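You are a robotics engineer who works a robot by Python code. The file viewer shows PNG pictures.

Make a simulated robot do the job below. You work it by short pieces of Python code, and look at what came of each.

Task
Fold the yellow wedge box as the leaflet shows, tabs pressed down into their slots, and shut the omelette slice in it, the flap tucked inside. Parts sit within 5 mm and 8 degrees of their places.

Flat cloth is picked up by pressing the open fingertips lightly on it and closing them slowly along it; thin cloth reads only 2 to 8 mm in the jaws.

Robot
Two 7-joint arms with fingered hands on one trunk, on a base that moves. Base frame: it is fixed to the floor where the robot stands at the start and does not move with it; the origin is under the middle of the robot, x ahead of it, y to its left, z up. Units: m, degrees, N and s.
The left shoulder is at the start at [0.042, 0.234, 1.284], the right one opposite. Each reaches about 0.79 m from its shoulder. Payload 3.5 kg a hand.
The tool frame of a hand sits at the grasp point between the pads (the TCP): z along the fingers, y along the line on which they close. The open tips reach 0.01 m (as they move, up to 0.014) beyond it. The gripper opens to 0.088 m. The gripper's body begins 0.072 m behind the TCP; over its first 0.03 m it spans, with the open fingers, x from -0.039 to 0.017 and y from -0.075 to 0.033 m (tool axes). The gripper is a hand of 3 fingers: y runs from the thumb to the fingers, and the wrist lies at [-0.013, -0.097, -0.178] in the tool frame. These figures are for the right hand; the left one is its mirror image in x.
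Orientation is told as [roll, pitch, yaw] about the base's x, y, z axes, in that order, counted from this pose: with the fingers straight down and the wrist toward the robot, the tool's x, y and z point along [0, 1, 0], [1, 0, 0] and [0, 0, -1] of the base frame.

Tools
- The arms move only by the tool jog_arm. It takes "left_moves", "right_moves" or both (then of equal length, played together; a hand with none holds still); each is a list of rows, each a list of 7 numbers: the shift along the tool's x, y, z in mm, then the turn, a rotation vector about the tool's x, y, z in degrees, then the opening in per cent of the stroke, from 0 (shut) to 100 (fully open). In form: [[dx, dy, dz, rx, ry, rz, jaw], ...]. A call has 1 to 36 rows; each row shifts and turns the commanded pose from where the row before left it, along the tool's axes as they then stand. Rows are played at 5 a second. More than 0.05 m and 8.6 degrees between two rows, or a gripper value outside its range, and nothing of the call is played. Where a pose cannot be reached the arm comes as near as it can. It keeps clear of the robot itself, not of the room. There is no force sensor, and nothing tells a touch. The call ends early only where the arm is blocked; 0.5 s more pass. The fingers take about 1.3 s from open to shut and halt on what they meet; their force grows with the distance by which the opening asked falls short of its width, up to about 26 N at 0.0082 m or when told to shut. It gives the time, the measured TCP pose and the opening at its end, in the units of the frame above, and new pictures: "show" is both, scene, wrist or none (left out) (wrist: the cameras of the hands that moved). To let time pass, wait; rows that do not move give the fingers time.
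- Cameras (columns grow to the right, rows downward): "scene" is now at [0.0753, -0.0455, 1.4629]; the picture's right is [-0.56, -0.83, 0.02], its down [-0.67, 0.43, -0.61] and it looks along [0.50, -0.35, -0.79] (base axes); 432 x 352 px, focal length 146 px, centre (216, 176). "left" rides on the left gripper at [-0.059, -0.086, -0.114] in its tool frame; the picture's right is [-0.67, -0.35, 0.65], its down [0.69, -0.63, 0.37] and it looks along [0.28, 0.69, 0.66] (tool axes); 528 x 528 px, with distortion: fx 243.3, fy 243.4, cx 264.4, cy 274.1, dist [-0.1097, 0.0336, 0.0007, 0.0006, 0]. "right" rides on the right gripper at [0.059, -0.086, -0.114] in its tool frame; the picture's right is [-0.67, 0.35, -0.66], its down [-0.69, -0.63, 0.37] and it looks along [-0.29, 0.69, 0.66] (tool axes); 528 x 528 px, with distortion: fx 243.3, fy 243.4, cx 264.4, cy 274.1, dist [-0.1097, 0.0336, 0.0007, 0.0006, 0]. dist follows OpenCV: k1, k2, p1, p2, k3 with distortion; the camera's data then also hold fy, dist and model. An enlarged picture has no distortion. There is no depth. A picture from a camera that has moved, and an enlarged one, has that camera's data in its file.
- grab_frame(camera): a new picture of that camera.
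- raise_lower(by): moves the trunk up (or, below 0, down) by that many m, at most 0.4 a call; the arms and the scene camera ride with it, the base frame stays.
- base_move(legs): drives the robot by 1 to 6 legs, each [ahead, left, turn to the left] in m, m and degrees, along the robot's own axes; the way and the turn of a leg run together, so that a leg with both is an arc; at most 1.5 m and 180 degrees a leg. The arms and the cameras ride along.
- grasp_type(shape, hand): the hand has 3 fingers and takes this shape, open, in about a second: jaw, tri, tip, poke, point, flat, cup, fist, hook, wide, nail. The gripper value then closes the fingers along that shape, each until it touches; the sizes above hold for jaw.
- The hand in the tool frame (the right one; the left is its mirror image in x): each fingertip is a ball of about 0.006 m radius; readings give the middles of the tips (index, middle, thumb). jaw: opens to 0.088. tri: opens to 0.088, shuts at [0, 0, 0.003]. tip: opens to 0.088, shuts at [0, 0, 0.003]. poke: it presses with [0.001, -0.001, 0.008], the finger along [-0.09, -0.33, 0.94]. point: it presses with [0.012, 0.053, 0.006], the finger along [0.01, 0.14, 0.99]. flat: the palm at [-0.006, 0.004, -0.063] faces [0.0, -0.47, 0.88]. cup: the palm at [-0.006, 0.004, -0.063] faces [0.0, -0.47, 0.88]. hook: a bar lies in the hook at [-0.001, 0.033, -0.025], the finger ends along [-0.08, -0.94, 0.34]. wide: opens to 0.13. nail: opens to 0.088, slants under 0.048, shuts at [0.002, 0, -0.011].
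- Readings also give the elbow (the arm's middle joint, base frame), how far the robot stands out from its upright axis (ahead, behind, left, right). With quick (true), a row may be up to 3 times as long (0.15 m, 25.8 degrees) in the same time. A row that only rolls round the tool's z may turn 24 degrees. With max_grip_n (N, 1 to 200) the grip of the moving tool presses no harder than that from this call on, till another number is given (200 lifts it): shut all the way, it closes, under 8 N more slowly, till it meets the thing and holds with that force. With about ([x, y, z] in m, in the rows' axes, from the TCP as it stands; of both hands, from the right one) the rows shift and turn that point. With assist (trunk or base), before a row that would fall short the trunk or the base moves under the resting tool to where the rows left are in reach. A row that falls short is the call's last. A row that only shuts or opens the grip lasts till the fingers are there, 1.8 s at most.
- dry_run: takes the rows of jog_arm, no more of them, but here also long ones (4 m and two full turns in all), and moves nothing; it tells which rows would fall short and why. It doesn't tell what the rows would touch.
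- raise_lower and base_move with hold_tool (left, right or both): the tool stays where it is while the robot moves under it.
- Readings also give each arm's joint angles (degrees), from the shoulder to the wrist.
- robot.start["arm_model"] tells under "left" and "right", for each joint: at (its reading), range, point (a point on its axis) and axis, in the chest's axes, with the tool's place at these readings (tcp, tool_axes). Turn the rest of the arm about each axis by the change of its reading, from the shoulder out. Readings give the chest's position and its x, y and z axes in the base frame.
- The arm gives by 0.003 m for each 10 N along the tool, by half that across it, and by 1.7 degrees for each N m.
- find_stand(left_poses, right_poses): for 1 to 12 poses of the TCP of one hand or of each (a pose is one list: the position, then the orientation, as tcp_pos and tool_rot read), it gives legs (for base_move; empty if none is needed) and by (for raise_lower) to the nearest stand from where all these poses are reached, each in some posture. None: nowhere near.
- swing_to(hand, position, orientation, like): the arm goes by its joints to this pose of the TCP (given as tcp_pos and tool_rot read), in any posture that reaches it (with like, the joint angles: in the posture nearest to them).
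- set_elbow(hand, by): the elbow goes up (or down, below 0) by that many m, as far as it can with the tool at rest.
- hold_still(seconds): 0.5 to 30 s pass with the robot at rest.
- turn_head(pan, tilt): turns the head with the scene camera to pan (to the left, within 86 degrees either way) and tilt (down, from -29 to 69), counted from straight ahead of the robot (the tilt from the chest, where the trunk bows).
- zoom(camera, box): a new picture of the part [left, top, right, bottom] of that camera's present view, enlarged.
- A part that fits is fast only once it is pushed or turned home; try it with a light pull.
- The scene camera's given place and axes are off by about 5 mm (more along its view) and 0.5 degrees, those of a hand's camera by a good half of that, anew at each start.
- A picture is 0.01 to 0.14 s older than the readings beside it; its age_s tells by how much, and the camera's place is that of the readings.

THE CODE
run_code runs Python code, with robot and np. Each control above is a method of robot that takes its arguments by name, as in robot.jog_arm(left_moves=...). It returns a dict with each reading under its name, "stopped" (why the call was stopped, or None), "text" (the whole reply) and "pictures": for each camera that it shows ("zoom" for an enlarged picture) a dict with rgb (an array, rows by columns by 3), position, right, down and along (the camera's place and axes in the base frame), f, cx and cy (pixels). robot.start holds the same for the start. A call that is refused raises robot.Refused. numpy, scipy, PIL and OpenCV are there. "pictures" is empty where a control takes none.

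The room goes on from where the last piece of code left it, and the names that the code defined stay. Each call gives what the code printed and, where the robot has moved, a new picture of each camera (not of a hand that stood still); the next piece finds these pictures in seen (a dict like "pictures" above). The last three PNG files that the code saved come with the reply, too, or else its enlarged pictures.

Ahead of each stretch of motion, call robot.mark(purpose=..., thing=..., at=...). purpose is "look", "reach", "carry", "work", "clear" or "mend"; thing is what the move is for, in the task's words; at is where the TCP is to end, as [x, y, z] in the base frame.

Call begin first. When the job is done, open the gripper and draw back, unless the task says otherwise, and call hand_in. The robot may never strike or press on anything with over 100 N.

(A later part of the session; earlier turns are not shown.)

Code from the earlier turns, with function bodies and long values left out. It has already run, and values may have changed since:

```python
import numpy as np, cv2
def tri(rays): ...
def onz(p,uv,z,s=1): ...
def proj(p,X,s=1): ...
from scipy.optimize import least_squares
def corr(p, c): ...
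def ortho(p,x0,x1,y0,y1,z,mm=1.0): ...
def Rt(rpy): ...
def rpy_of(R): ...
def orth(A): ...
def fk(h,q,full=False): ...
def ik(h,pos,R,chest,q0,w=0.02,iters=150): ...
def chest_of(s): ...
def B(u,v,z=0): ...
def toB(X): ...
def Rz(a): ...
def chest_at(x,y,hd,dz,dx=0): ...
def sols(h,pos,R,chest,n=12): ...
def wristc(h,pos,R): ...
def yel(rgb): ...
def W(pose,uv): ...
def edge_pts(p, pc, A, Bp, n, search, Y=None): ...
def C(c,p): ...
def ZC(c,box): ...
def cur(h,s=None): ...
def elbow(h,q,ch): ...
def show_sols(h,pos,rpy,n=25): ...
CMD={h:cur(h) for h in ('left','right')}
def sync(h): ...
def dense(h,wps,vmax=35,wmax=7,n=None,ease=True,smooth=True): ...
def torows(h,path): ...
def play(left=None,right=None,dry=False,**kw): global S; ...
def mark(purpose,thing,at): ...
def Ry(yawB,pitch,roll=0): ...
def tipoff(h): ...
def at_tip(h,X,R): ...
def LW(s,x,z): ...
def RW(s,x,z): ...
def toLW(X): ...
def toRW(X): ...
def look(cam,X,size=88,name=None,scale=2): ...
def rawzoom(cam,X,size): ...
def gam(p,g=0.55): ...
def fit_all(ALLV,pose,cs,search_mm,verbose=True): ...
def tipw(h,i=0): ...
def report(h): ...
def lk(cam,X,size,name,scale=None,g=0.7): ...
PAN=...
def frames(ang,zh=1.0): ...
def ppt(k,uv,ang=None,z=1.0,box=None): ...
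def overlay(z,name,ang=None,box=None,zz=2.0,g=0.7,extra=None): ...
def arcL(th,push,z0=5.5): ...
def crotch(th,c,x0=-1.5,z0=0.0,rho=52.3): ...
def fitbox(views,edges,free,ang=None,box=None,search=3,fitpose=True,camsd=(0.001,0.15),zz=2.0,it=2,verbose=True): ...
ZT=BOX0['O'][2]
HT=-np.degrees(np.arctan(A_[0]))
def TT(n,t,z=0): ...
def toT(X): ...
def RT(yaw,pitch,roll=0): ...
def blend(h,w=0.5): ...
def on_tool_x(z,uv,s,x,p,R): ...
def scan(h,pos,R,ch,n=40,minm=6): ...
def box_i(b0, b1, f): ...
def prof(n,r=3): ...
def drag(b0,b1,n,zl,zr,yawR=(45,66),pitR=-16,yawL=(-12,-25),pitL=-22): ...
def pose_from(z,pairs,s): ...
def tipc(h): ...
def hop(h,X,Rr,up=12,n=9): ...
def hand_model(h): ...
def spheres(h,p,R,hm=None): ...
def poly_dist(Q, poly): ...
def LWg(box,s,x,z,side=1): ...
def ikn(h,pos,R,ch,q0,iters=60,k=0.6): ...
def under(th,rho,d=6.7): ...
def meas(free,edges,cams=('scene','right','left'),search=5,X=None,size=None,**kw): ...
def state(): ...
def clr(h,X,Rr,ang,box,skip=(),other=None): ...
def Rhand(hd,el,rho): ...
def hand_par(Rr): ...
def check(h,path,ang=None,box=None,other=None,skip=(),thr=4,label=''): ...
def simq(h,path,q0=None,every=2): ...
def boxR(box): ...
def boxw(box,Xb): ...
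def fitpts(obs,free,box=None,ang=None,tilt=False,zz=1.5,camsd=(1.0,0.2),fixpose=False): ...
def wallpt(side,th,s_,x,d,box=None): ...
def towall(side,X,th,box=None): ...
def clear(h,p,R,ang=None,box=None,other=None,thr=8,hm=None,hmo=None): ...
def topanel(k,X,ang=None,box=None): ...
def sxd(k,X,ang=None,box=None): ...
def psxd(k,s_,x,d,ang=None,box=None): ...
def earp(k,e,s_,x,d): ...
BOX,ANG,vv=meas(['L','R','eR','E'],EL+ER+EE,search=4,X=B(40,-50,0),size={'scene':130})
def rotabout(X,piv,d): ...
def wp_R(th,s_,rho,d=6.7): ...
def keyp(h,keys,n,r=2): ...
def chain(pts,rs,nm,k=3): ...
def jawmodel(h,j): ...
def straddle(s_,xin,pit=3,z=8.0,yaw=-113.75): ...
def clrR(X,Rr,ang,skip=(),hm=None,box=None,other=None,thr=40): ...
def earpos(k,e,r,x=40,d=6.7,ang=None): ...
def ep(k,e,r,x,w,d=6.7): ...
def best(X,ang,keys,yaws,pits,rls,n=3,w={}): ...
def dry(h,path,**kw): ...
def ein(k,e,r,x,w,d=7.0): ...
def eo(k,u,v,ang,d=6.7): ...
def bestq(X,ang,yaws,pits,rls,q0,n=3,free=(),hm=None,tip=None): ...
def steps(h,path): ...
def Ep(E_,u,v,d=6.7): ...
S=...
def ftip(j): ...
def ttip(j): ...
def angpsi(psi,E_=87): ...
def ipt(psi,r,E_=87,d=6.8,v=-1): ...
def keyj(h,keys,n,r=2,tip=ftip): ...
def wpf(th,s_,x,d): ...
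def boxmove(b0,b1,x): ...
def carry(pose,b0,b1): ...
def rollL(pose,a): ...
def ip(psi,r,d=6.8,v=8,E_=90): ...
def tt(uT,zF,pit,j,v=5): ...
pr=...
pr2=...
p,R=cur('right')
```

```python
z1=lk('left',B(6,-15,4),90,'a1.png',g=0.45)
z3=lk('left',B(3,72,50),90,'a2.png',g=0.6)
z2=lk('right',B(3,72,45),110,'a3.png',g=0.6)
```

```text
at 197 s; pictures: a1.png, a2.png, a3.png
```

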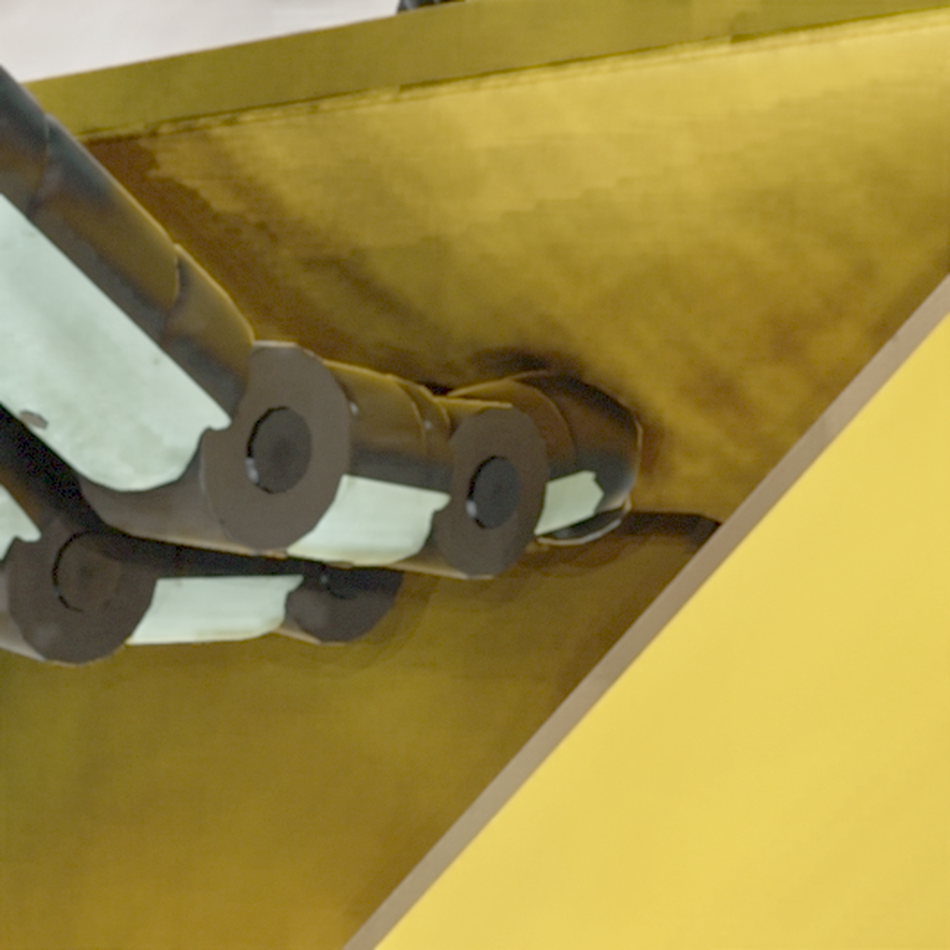

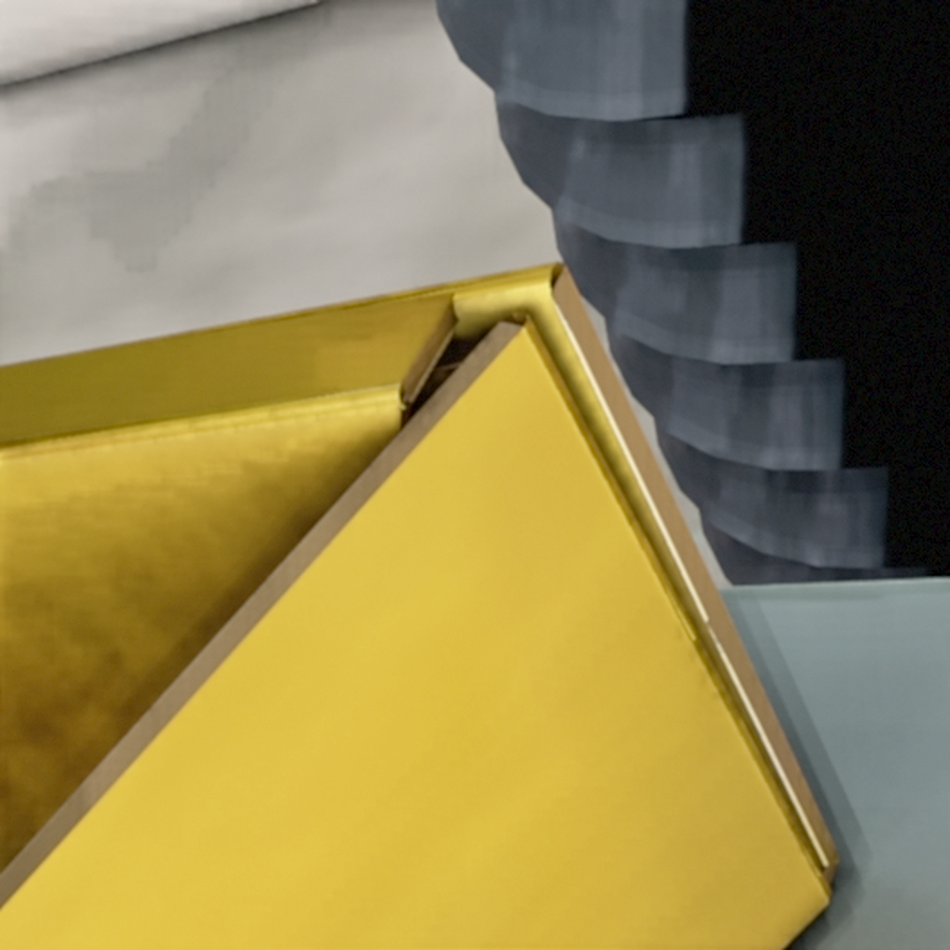

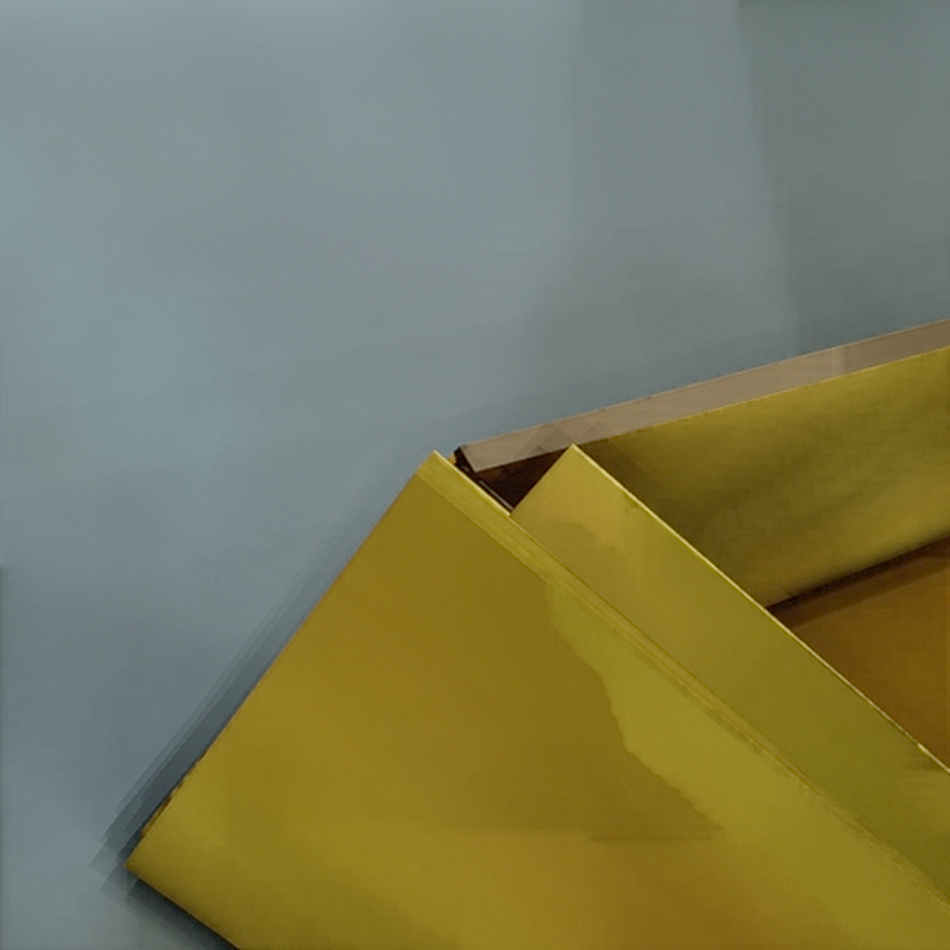

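```python
def fit3(obs,free,box=None,ang=None,camsd=(1.0,0.2),tilt=False,pw=50):
    """obs: (view,uv,panel,(u,v,z))"""
    box=dict(box or BOX); ang=dict(ang or ANG); views=[]
    for o in obs:
        if not any(o[0] is v for v in views): views.append(o[0])
    keys=[]
    for v in views:
        k=tuple(np.round(v['position'],4))
        if k not in keys: keys.append(k)
    gi=[keys.index(tuple(np.round(v['position'],4))) for v in views]
    def unpack(x):
        b=dict(O=box['O']+x[:3]/1000,h=box['h']+x[3],t=(x[4],x[5]) if tilt else (0,0)); an=dict(ang)
        for k,d in zip(free,x[6:]): an[k]=ang[k]+d
        return b,an,x[6+len(free):].reshape(-1,6)
    def cams(G): return [corr(z,np.r_[G[i][:3]/1000,np.radians(G[i][3:])]) for z,i in zip(views,gi)]
    def res(x):
        b,an,G=unpack(x); F=frames(an); cs=cams(G); r=[]
        for z,uv,k,q in obs:
            c_=cs[[i for i,v in enumerate(views) if v is z][0]]; X=boxw(b,F[k][0]@np.array(q,float)+F[k][1])[0]
            r.append((proj(c_,X,z['s'])[0]-uv)/z['s']/c_['f']*((X-c_['position'])@c_['along'])/0.0005)
        r+=[(G[:,:3]/camsd[0]).ravel(),(G[:,3:]/camsd[1]).ravel(),x[[0,1,3]]/pw,[(b['O'][2]-ZT)*1000/(20 if tilt else 0.01)],x[4:6]/20,x[6:6+len(free)]/60]
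        return np.concatenate(r)
    s=least_squares(res,np.zeros(6+len(free)+6*len(keys)),loss='soft_l1'); b,an,G=unpack(s.x)
    sd=np.sqrt(np.diag(np.linalg.pinv(s.jac.T@s.jac)))
    print('T',toT(b['O']).round(1),'hd',round(b['h']-HT,1),'tilt',np.round(b['t'],1),{k:(round(float(an[k]),1),round(float(e),1)) for k,e in zip(free,sd[6:])},'res mm',(np.linalg.norm(s.fun[:2*len(obs)].reshape(-1,2),axis=1)/2).round(1))
    return b,an,cams(G)
zr=lk('right',B(10,0,30),460,'a0.png')
obs=[(z3,(566,264),'E',(-54.9,79.7,0)),(z3,(455,296),'S',(-54.4,74.6,0)),(z3,(400,387),'S',(-60.2,74.6,0)),(z3,(528,325),'L',(21,129,0)),(z3,(500,321),'L',(21,129,2)),(z3,(839,862),'E',(0,79.9,0)),
     (z1,(693,514),'I',(-110.8,16,0)),
     (z2,(420,470),'E',(-54.4,79.7,0)),(z2,(126,866),'E',(0,79.9,0)),(z2,(574,445),'S',(-60.2,74.6,0)),(z2,(510,514),'S',(-54.4,74.6,0)),(z2,(465,446),'L',(21,129,0))]
b,an,vs=fit3(obs,['E','S','I','L'],ang=dict(ANG,S=105,I=70,L=91),pw=3)
overlay(vs[1],'a1.png',an,b,zz=0,g=0.45); overlay(vs[0],'a2.png',an,b,zz=0)
print('tab',(boxR(b).T@(ppt('I',[-113,17],an,1,b)[0]-b['O'])*1000).round(1))
```

```text
T [  25.8 -135.9   -0. ] hd -0.3 tilt [0 0] {'E': (87.6, 0.6), 'S': (92.2, 6.8), 'I': (89.2, 7.5), 'L': (94.7, 0.8)} res mm [0.6 1.  0.5 0.3 0.1 2.4 0.4 0.6 0.4 0.5 0.6 2.2]
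tab [ 4.5 17.   2.6]
at 197 s; pictures: a0.png, a1.png, a2.png
```

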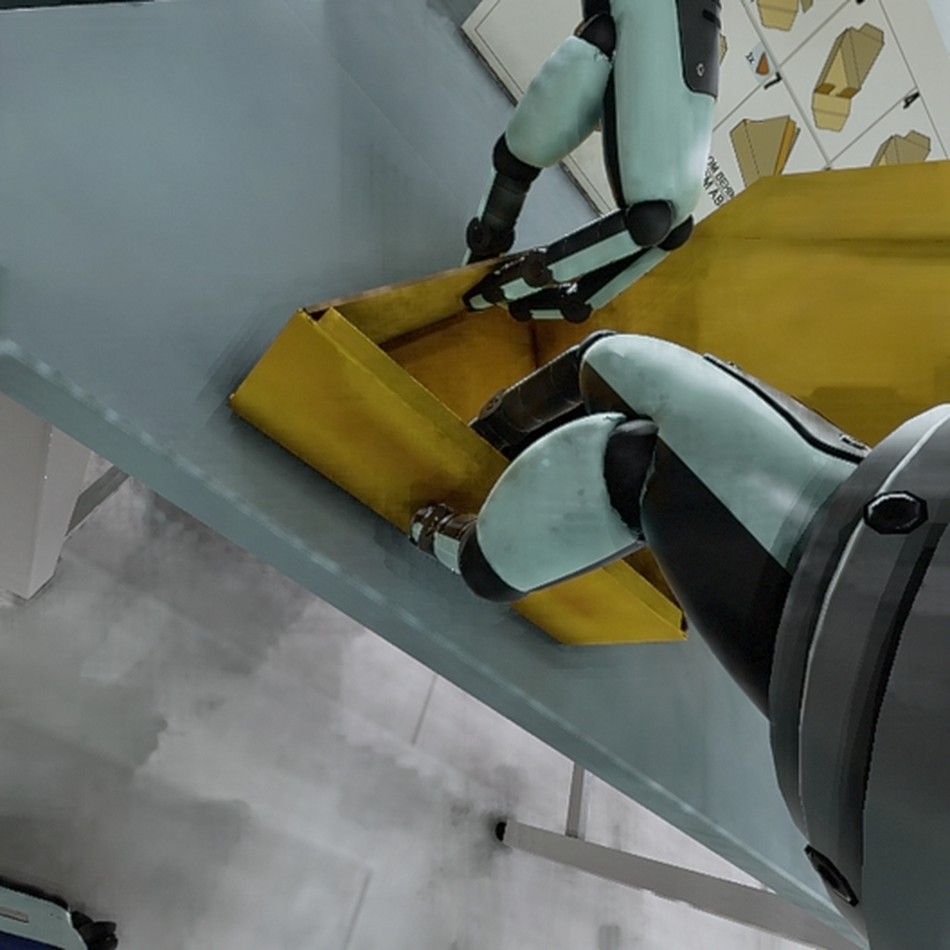

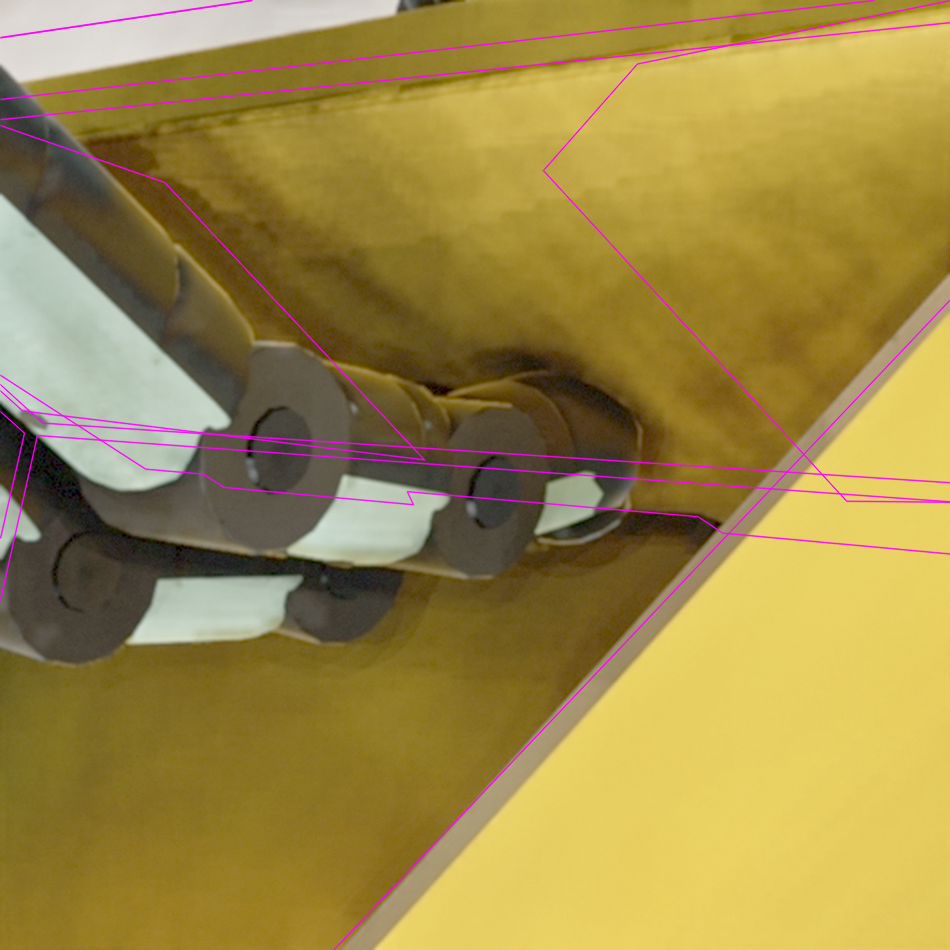

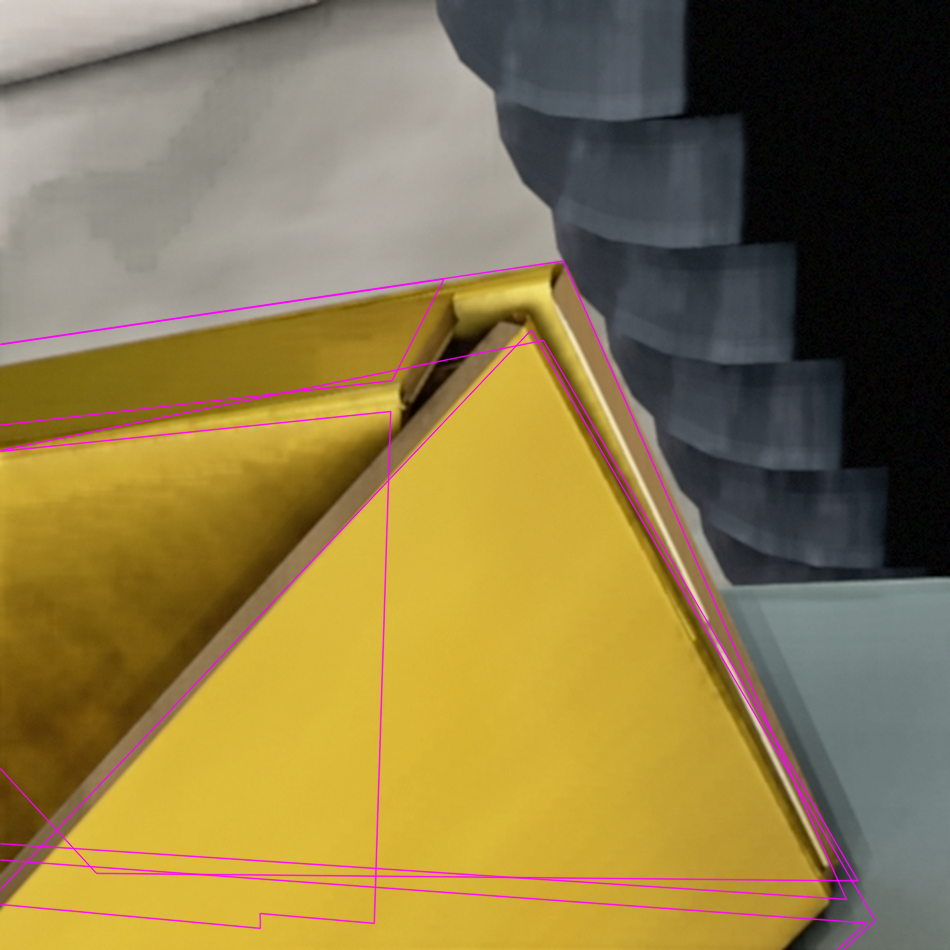

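```python
zl=lk('left',B(60,10,40),520,'a0.png')
```

```text
at 197 s; pictures: a0.png
```

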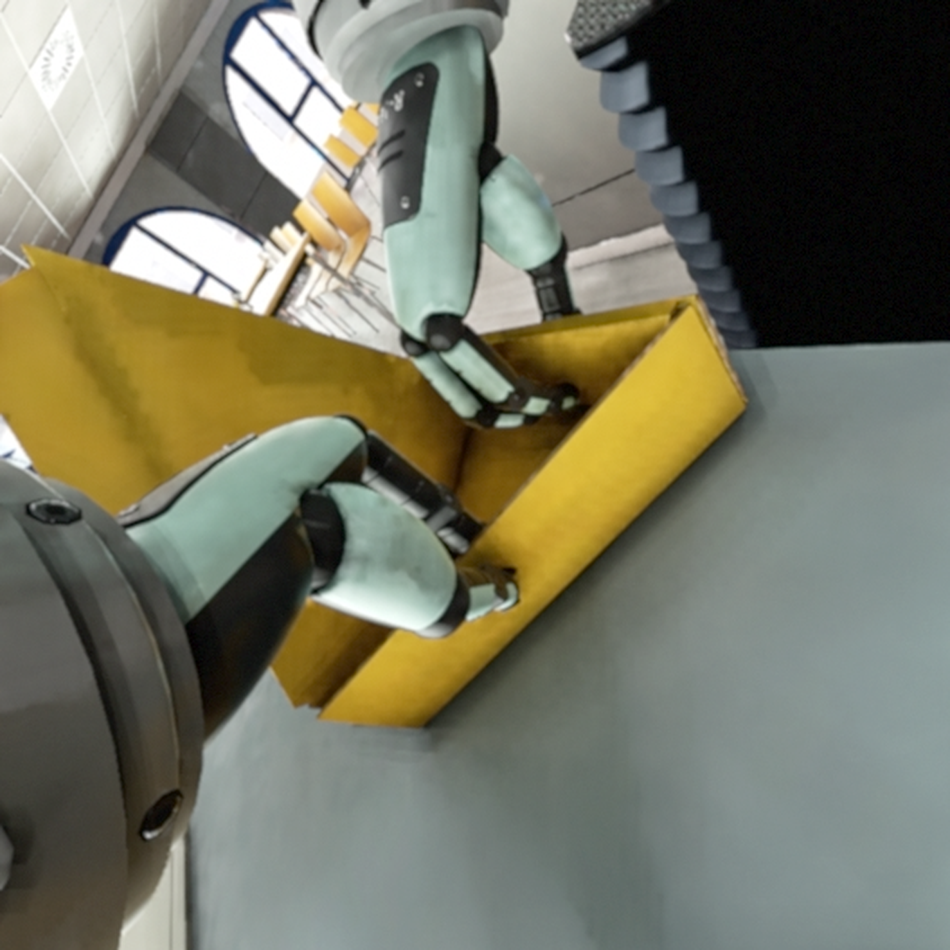

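```python
obs2=obs+[(zr,(687,637),'E',(-54.4,-79.7,0)),(zr,(565,645),'E',(0,-79.9,0)),(zr,(762,177),'flap',(201.5,-127.2,2)),(zl,(319,718),'L',(195,52.4,0)),(zl,(425,726),'L',(174,4.6,0)),(zl,(22,245),'lid',(138.7,-226.1,2)),(zl,(297,707),'lid',(199.3,-56.2,2))]
b,an,vs=fit3(obs2,['E','S','I','L','R'],ang=dict(ANG,S=100,I=75,L=91,R=90),tilt=True)
overlay(vs[1],'a1.png',an,b,zz=0,g=0.45); overlay(vs[0],'a2.png',an,b,zz=0); overlay(vs[4],'a3.png',an,b,zz=0)
F=frames(an); print('tab',(F['I'][0]@np.array([-113,17,1])+F['I'][1]).round(1))
p,R=cur('right'); print([((p+R@np.array(t)-b['O'])@boxR(b)*1000).round(1) for t in S['right_fingertips']], rpy_of(R)[2]-b['h'])
print([ (toT(boxw(b,q)[0])[2]).round(1) for q in ([0,81,0],[0,-81,0],[174,0,0])])
report('left')
```

```text
T [  27.9 -137.5   -0.9] hd 1.7 tilt [-1.1 -0.5] {'E': (89.0, 0.5), 'S': (92.1, 5.7), 'I': (90.6, 5.6), 'L': (93.5, 1.7), 'R': (88.8, 0.5)} res mm [0.2 0.6 0.2 1.6 1.6 1.5 0.5 0.7 0.3 0.3 0.6 2.8 1.6 1.  1.4 1.3 2.1 0.9 1.7]
tab [ 3.3 17.   2.5]
[array([ 6. , 12.4, 19.3]), array([ 6.6,  0.1, 19.1]), array([-7.9,  9.2, 19.6])] -5.884838293948304
[np.float64(-2.4), np.float64(0.7), np.float64(0.7)]
t=197.1 left: tcpB [91.3 37.2 33.1] err [-0.7 -1.2  0.3] roterr [-0.3  0.  -0.1] tipB [87.  39.3 29.1] tips [[-4.7, 1.4, 3.6], [10.4, 1.6, 1.4], [0.7, -6.7, 2.4]] open 0.0001
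    q [109.0, 39.3, -116.3, 68.1, -31.5, 66.9, 59.5] elbow [0.2667, 0.0842, 1.1466]
at 197 s; pictures: a1.png, a2.png, a3.png
```

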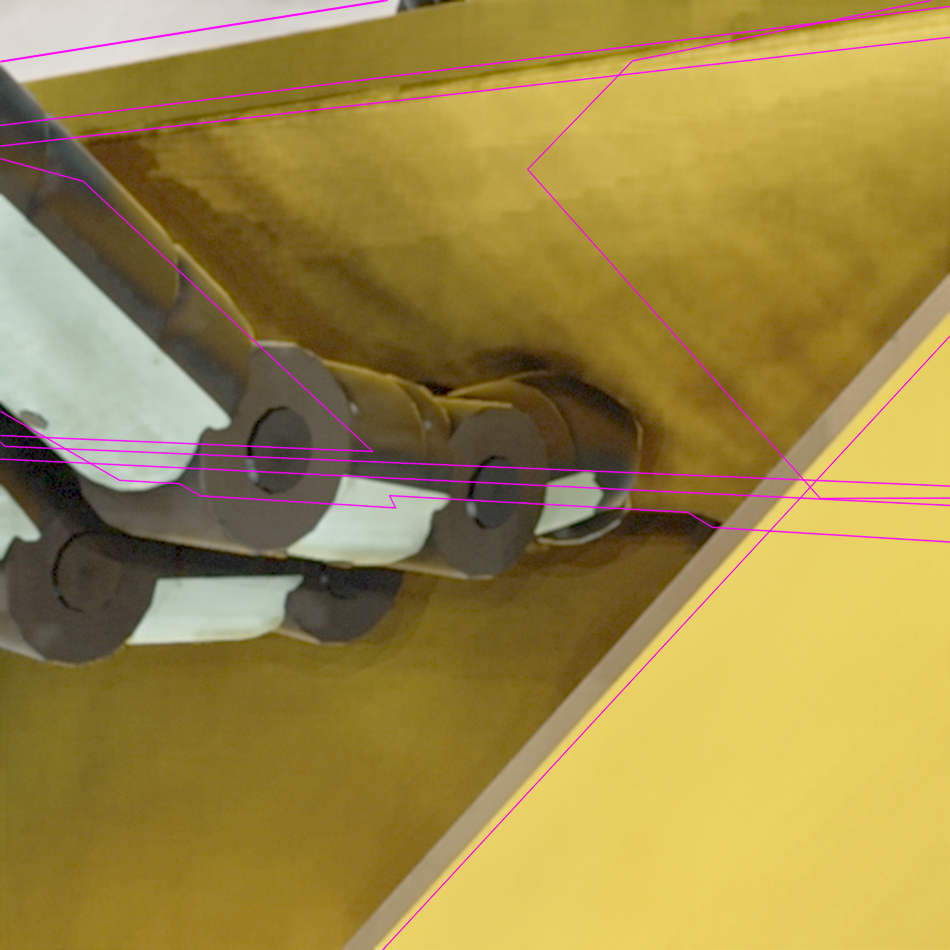

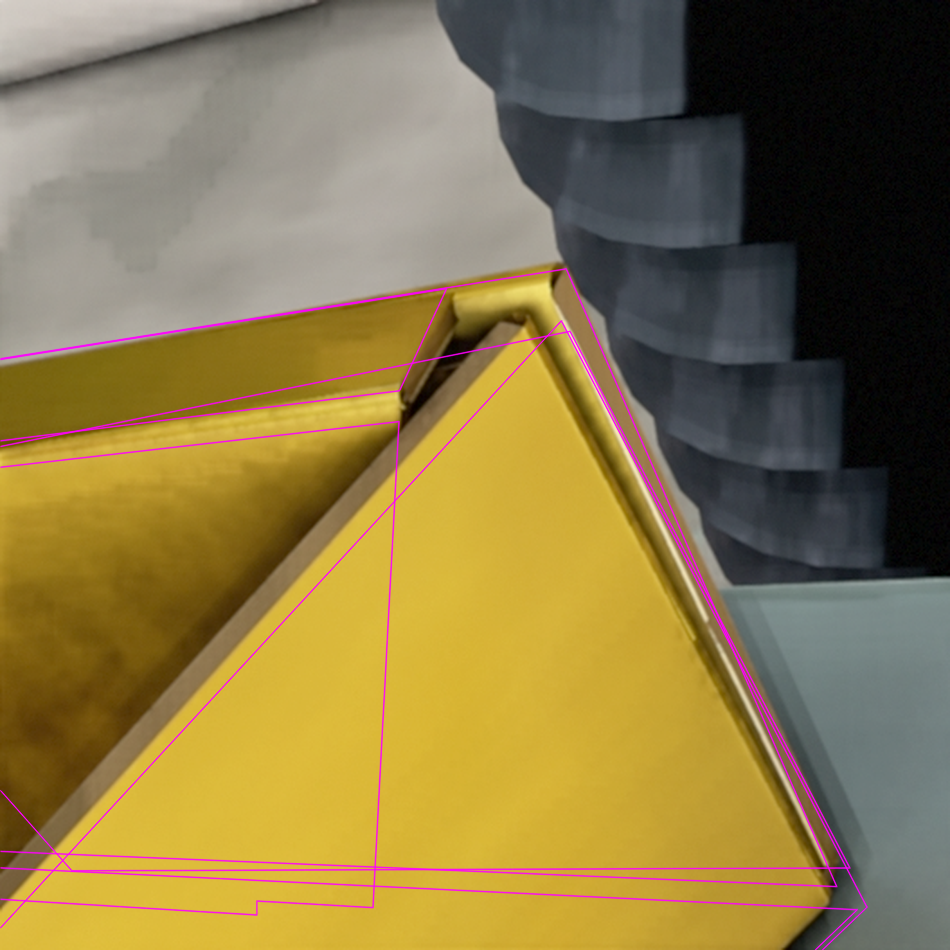

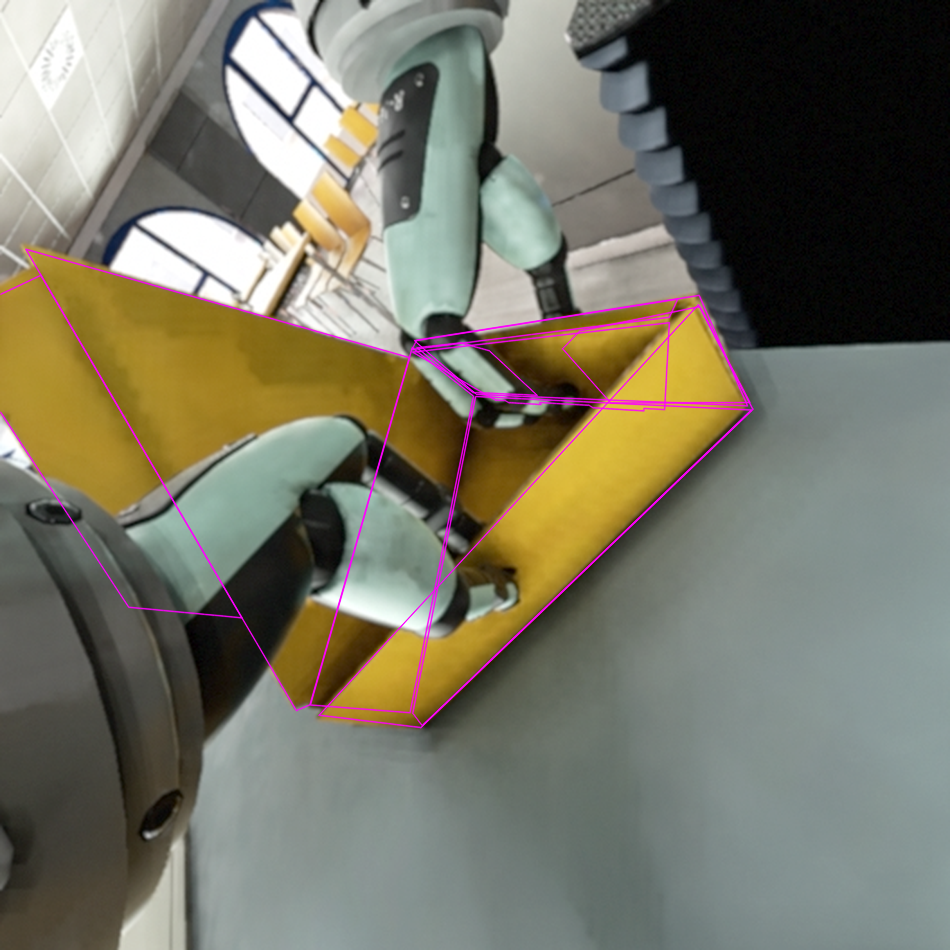

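```python
import inspect, time
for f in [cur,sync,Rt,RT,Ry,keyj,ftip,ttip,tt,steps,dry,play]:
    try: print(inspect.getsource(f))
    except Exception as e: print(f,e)
for k,v in PAN.items(): print(k,v[0],v[1],v[2],np.round(v[3],1).tolist())
zs=lk('scene',B(60,0,20),170,'s.png'); zr=lk('right',B(5,0,20),420,'r.png'); zl=lk('left',B(10,0,20),420,'l.png')
```

```text
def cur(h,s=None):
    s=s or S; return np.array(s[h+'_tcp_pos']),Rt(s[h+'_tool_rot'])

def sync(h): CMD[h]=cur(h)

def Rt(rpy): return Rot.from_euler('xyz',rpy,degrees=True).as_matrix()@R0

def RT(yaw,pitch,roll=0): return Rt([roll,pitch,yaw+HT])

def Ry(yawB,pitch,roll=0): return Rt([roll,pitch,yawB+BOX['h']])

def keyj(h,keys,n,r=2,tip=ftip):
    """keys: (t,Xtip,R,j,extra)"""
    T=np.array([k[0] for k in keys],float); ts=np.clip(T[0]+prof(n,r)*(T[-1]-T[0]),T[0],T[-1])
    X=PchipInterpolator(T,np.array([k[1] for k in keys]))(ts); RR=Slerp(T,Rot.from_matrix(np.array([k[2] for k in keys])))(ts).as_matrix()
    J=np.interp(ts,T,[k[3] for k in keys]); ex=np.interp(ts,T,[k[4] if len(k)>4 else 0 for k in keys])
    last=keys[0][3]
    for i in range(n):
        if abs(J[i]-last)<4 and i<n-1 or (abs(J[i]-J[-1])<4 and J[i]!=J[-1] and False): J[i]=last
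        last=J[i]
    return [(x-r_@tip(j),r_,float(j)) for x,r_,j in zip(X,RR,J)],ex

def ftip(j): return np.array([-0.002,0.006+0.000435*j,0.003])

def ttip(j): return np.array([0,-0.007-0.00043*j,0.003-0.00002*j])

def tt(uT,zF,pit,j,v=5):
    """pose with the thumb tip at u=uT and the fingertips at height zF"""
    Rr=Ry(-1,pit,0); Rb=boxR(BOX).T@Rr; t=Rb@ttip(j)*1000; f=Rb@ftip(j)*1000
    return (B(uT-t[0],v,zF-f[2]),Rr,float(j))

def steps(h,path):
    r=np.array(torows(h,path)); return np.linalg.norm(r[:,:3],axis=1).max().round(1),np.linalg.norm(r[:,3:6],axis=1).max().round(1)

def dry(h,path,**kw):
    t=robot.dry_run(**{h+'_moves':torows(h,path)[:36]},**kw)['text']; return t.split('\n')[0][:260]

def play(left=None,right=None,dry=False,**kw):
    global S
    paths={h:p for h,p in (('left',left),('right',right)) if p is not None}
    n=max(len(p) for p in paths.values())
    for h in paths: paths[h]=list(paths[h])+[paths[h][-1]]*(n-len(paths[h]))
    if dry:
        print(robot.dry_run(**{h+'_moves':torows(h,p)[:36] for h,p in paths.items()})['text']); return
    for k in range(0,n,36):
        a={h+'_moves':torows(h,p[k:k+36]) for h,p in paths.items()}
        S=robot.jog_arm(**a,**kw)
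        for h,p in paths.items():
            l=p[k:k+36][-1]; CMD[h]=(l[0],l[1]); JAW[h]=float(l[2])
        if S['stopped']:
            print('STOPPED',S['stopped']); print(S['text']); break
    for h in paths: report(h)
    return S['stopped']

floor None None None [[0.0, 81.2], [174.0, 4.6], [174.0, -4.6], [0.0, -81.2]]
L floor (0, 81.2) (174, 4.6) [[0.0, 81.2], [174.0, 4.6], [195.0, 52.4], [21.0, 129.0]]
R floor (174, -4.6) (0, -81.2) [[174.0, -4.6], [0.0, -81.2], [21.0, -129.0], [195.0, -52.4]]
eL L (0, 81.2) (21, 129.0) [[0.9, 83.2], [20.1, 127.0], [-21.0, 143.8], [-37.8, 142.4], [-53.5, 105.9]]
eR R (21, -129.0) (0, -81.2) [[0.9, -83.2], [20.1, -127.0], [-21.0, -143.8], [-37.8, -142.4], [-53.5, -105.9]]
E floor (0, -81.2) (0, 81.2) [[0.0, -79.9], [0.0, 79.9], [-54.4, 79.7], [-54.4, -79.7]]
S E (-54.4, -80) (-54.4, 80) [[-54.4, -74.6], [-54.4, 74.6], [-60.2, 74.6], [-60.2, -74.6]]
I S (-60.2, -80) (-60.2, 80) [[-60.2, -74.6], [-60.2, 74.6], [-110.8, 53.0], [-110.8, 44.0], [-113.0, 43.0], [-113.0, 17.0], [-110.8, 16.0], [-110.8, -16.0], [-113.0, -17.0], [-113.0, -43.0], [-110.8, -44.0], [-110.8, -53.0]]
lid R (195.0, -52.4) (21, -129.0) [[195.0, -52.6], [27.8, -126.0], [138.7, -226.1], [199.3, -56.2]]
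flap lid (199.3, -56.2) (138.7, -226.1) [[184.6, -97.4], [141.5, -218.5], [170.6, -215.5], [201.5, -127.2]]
at 197 s; pictures: s.png, r.png, l.png
```

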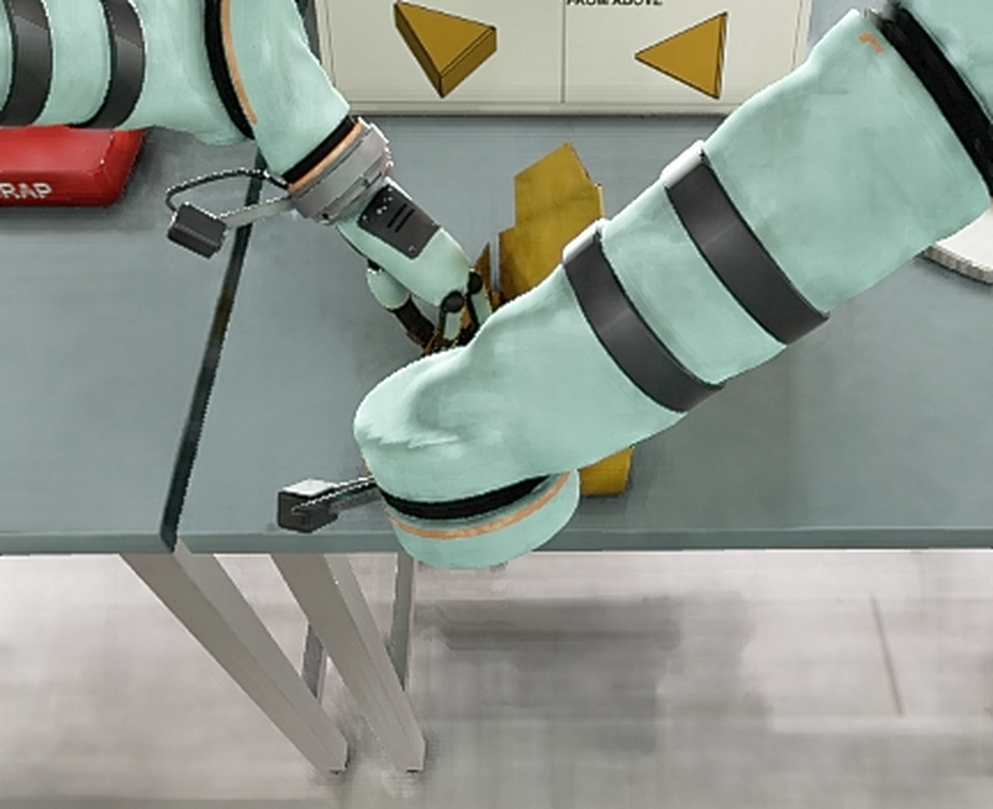

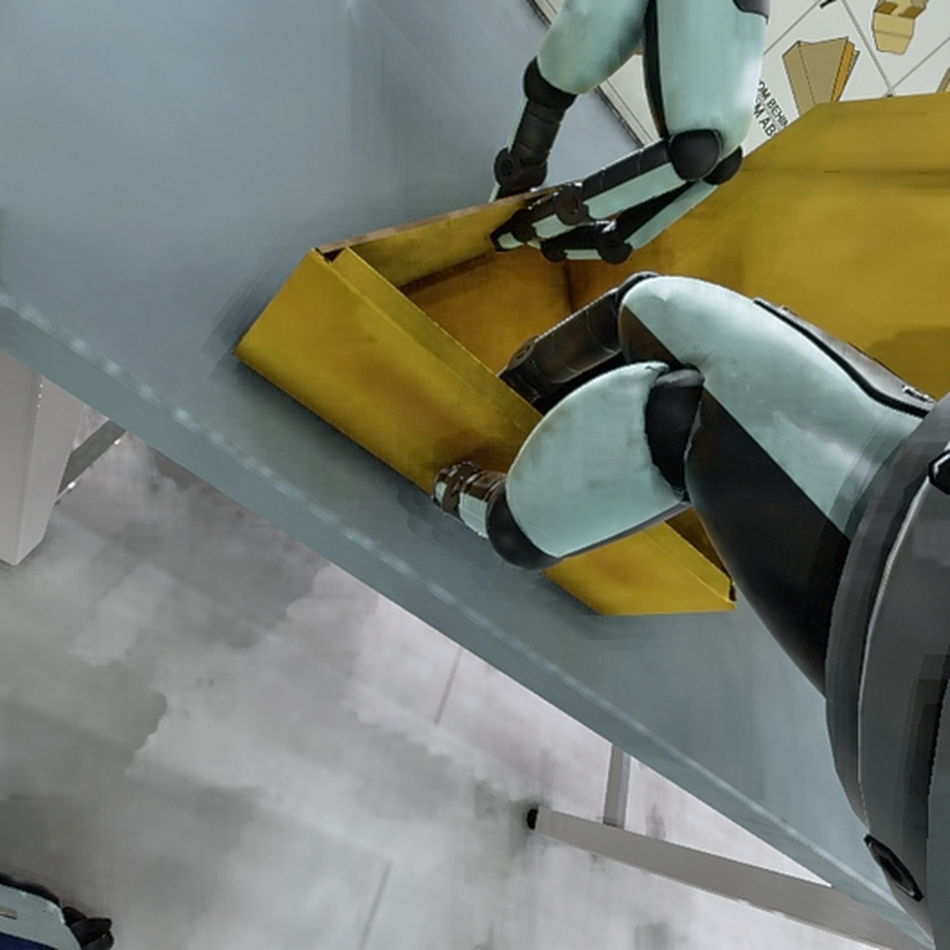

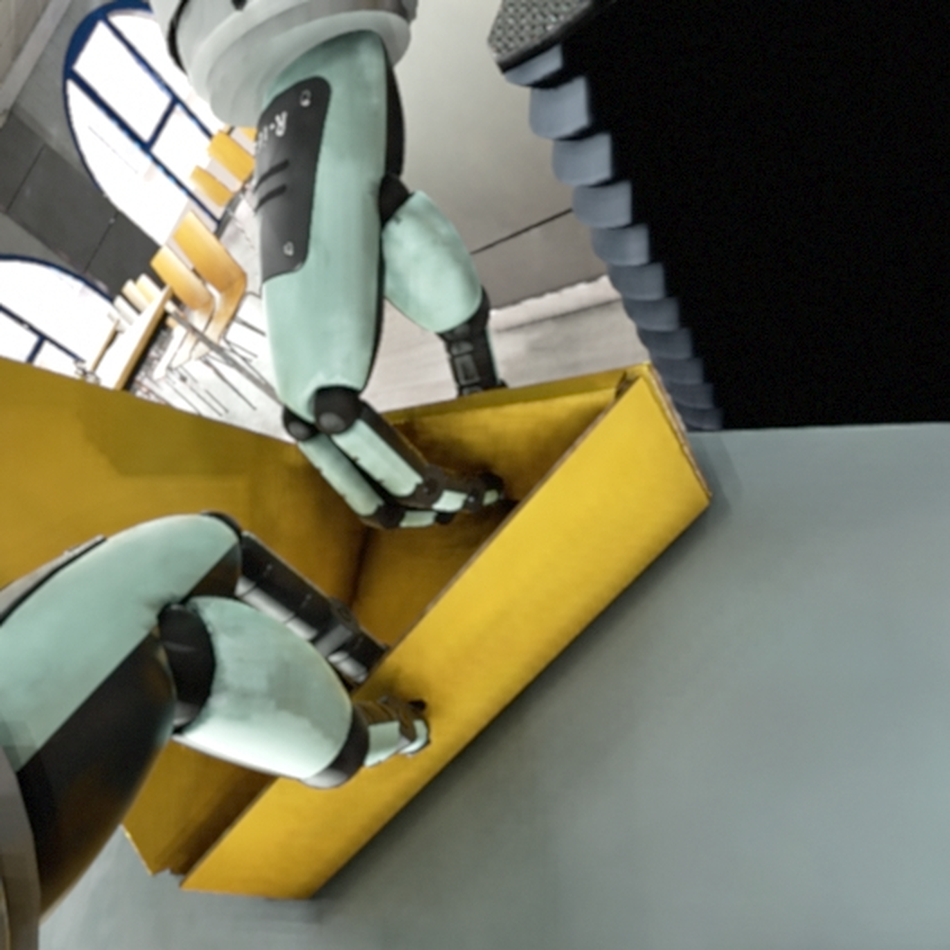

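```python
BOX=dict(O=np.array([b['O'][0],b['O'][1],ZT]),h=float(b['h']),t=(0,0)); ANG={k:float(v) for k,v in an.items()}
z1=lk('left',B(5,-25,5),130,'a.png',g=0.45); z2=lk('left',B(3,60,50),130,'b.png',g=0.7); z3=lk('right',B(3,65,50),120,'c.png',g=0.7)
print(S['text'])
```

```text
time: 197.1
left_tcp_pos: [0.3767, -0.1788, 0.8337]
left_tool_rot: [1.3, -3.3, -127.1]
left_opening: 0.0001
left_shape: jaw
left_fingertips: [[-0.0047, 0.0014, 0.0036], [0.0104, 0.0016, 0.0014], [0.0007, -0.0067, 0.0024]]
left_joint angles: [109.0, 39.3, -116.3, 68.1, -31.5, 66.9, 59.5]
left_elbow: [0.2667, 0.0842, 1.1466]
right_tcp_pos: [0.2798, -0.1878, 0.8198]
right_tool_rot: [0.4, 0.2, -15.9]
right_opening: 0.0106
right_shape: jaw
right_fingertips: [[0.0031, 0.0068, 0.0009], [-0.0091, 0.0087, 0.0008], [-0.0015, -0.0067, 0.0007]]
right_joint angles: [121.1, 23.6, -112.6, 111.1, -143.6, 79.0, -72.6]
right_elbow: [0.1624, -0.3911, 1.189]
right joints allow a turn about the tool's z of: [130.0, -180.0]
trunk travel left (down, up): [-0.169, 0.286]
robot x, y, heading: [-0.174, -0.1204, -11.7]
stands out: [0.658, 0.255, 0.372, 0.298]
chest position: [-0.1385, -0.1287, 1.0876]
chest axes: [[0.9548, -0.2015, -0.2183], [0.2063, 0.9785, -0.0008], [0.2138, -0.0443, 0.9759]]
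head pan, tilt: [0.1, 45.0]
at 197 s; pictures: a.png, b.png, c.png
```

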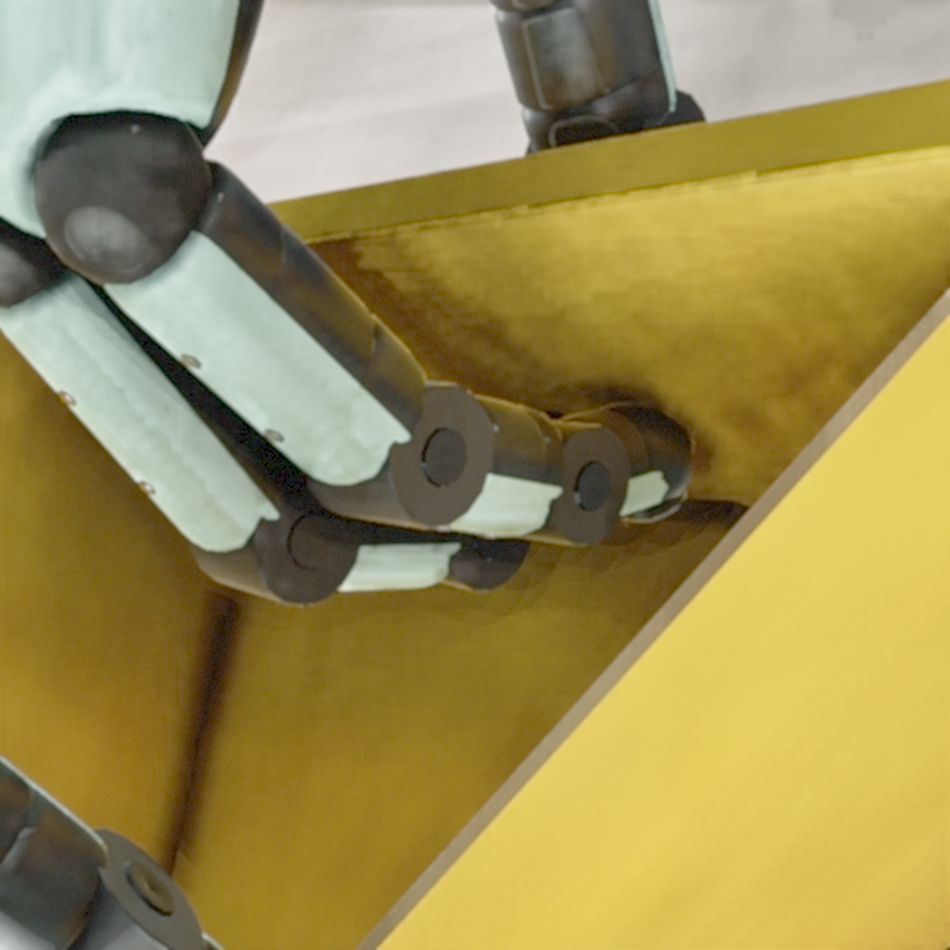

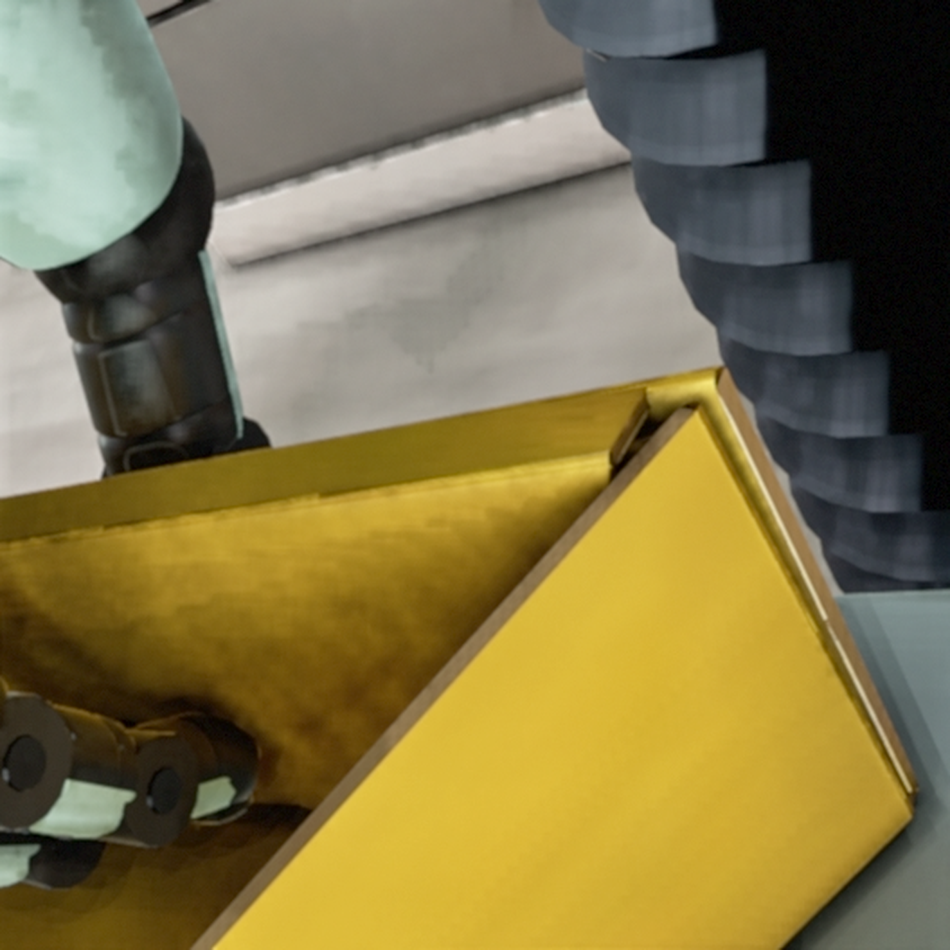

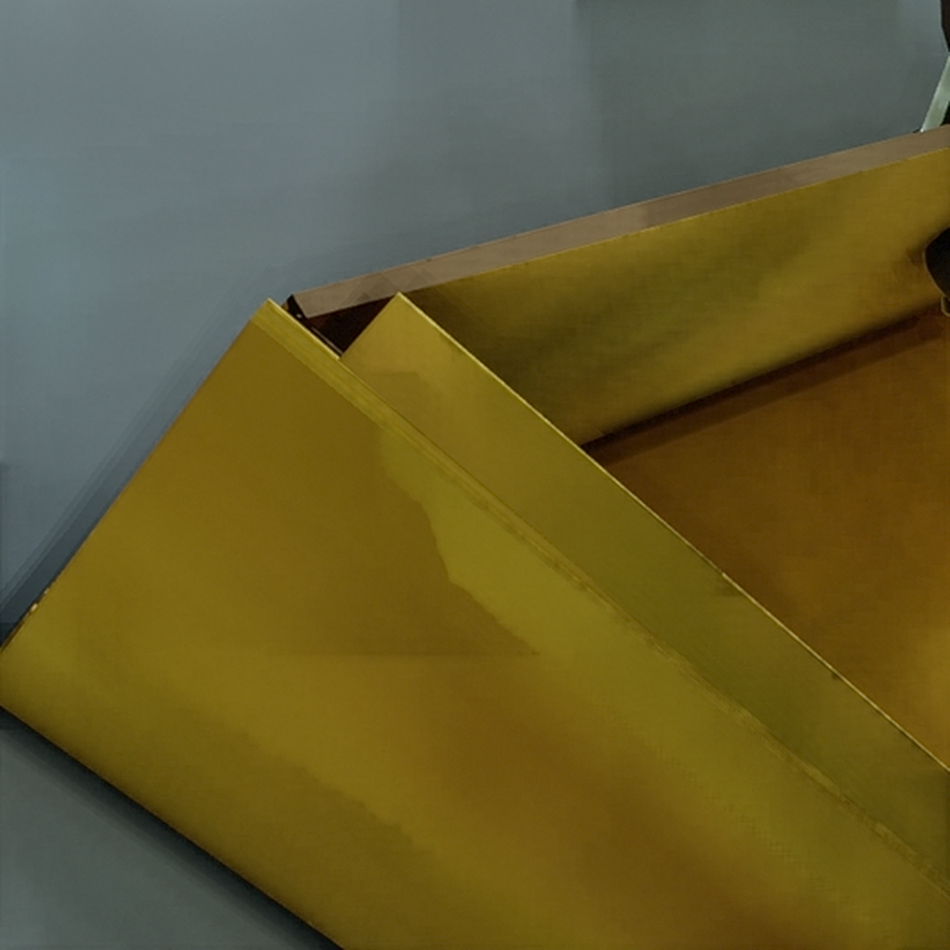

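```python
p0,R0_=CMD['right']; print(toB(p0),toB(cur('right')[0]))
path=[(p0+np.array([0,0,-0.009*f]),R0_,0.0) for f in (0.15,0.4,0.65,0.88,1.0)]
print(steps('right',path),dry('right',path))
mark('work','tabs pressed down into their slots',path[-1][0])
play(right=path); report('left')
z1=lk('left',B(5,-25,5),130,'a.png',g=0.45); z2=lk('left',B(3,60,50),130,'b.png',g=0.7); z3=lk('right',B(3,65,50),120,'c.png',g=0.7)
```

```text
[ 0.7374 11.3745 18.4999] [-1.2943 10.4069 19.2064]
(np.float64(2.3), np.float64(0.0)) every row is in reach
t=198.4 right: tcpB [ 0.3  9.7 16.6] err [-0.5 -1.7  7.1] roterr [ 0.5 -0.2 -0.1] tipB [ 7.  17.3 15.3] tips [[8.4, 6.0, 1.1], [-9.1, 8.7, 0.8], [0.2, -6.4, -0.1]] open 0.0103
    q [120.7, 23.6, -112.9, 110.9, -144.2, 78.8, -72.2] elbow [0.1601, -0.3924, 1.1862]
t=198.4 left: tcpB [91.3 36.7 35.1] err [-2.  -0.6  2.3] roterr [-0.3 -0.2 -0.2] tipB [87.6 39.4 32.1] tips [[-4.5, 1.1, 2.5], [10.4, 1.6, 1.4], [2.4, -7.0, 1.7]] open 0.0001
    q [108.8, 39.1, -116.3, 67.7, -31.5, 67.1, 59.3] elbow [0.2689, 0.0829, 1.1443]
at 198 s; pictures: scene, a.png, b.png, c.png
```

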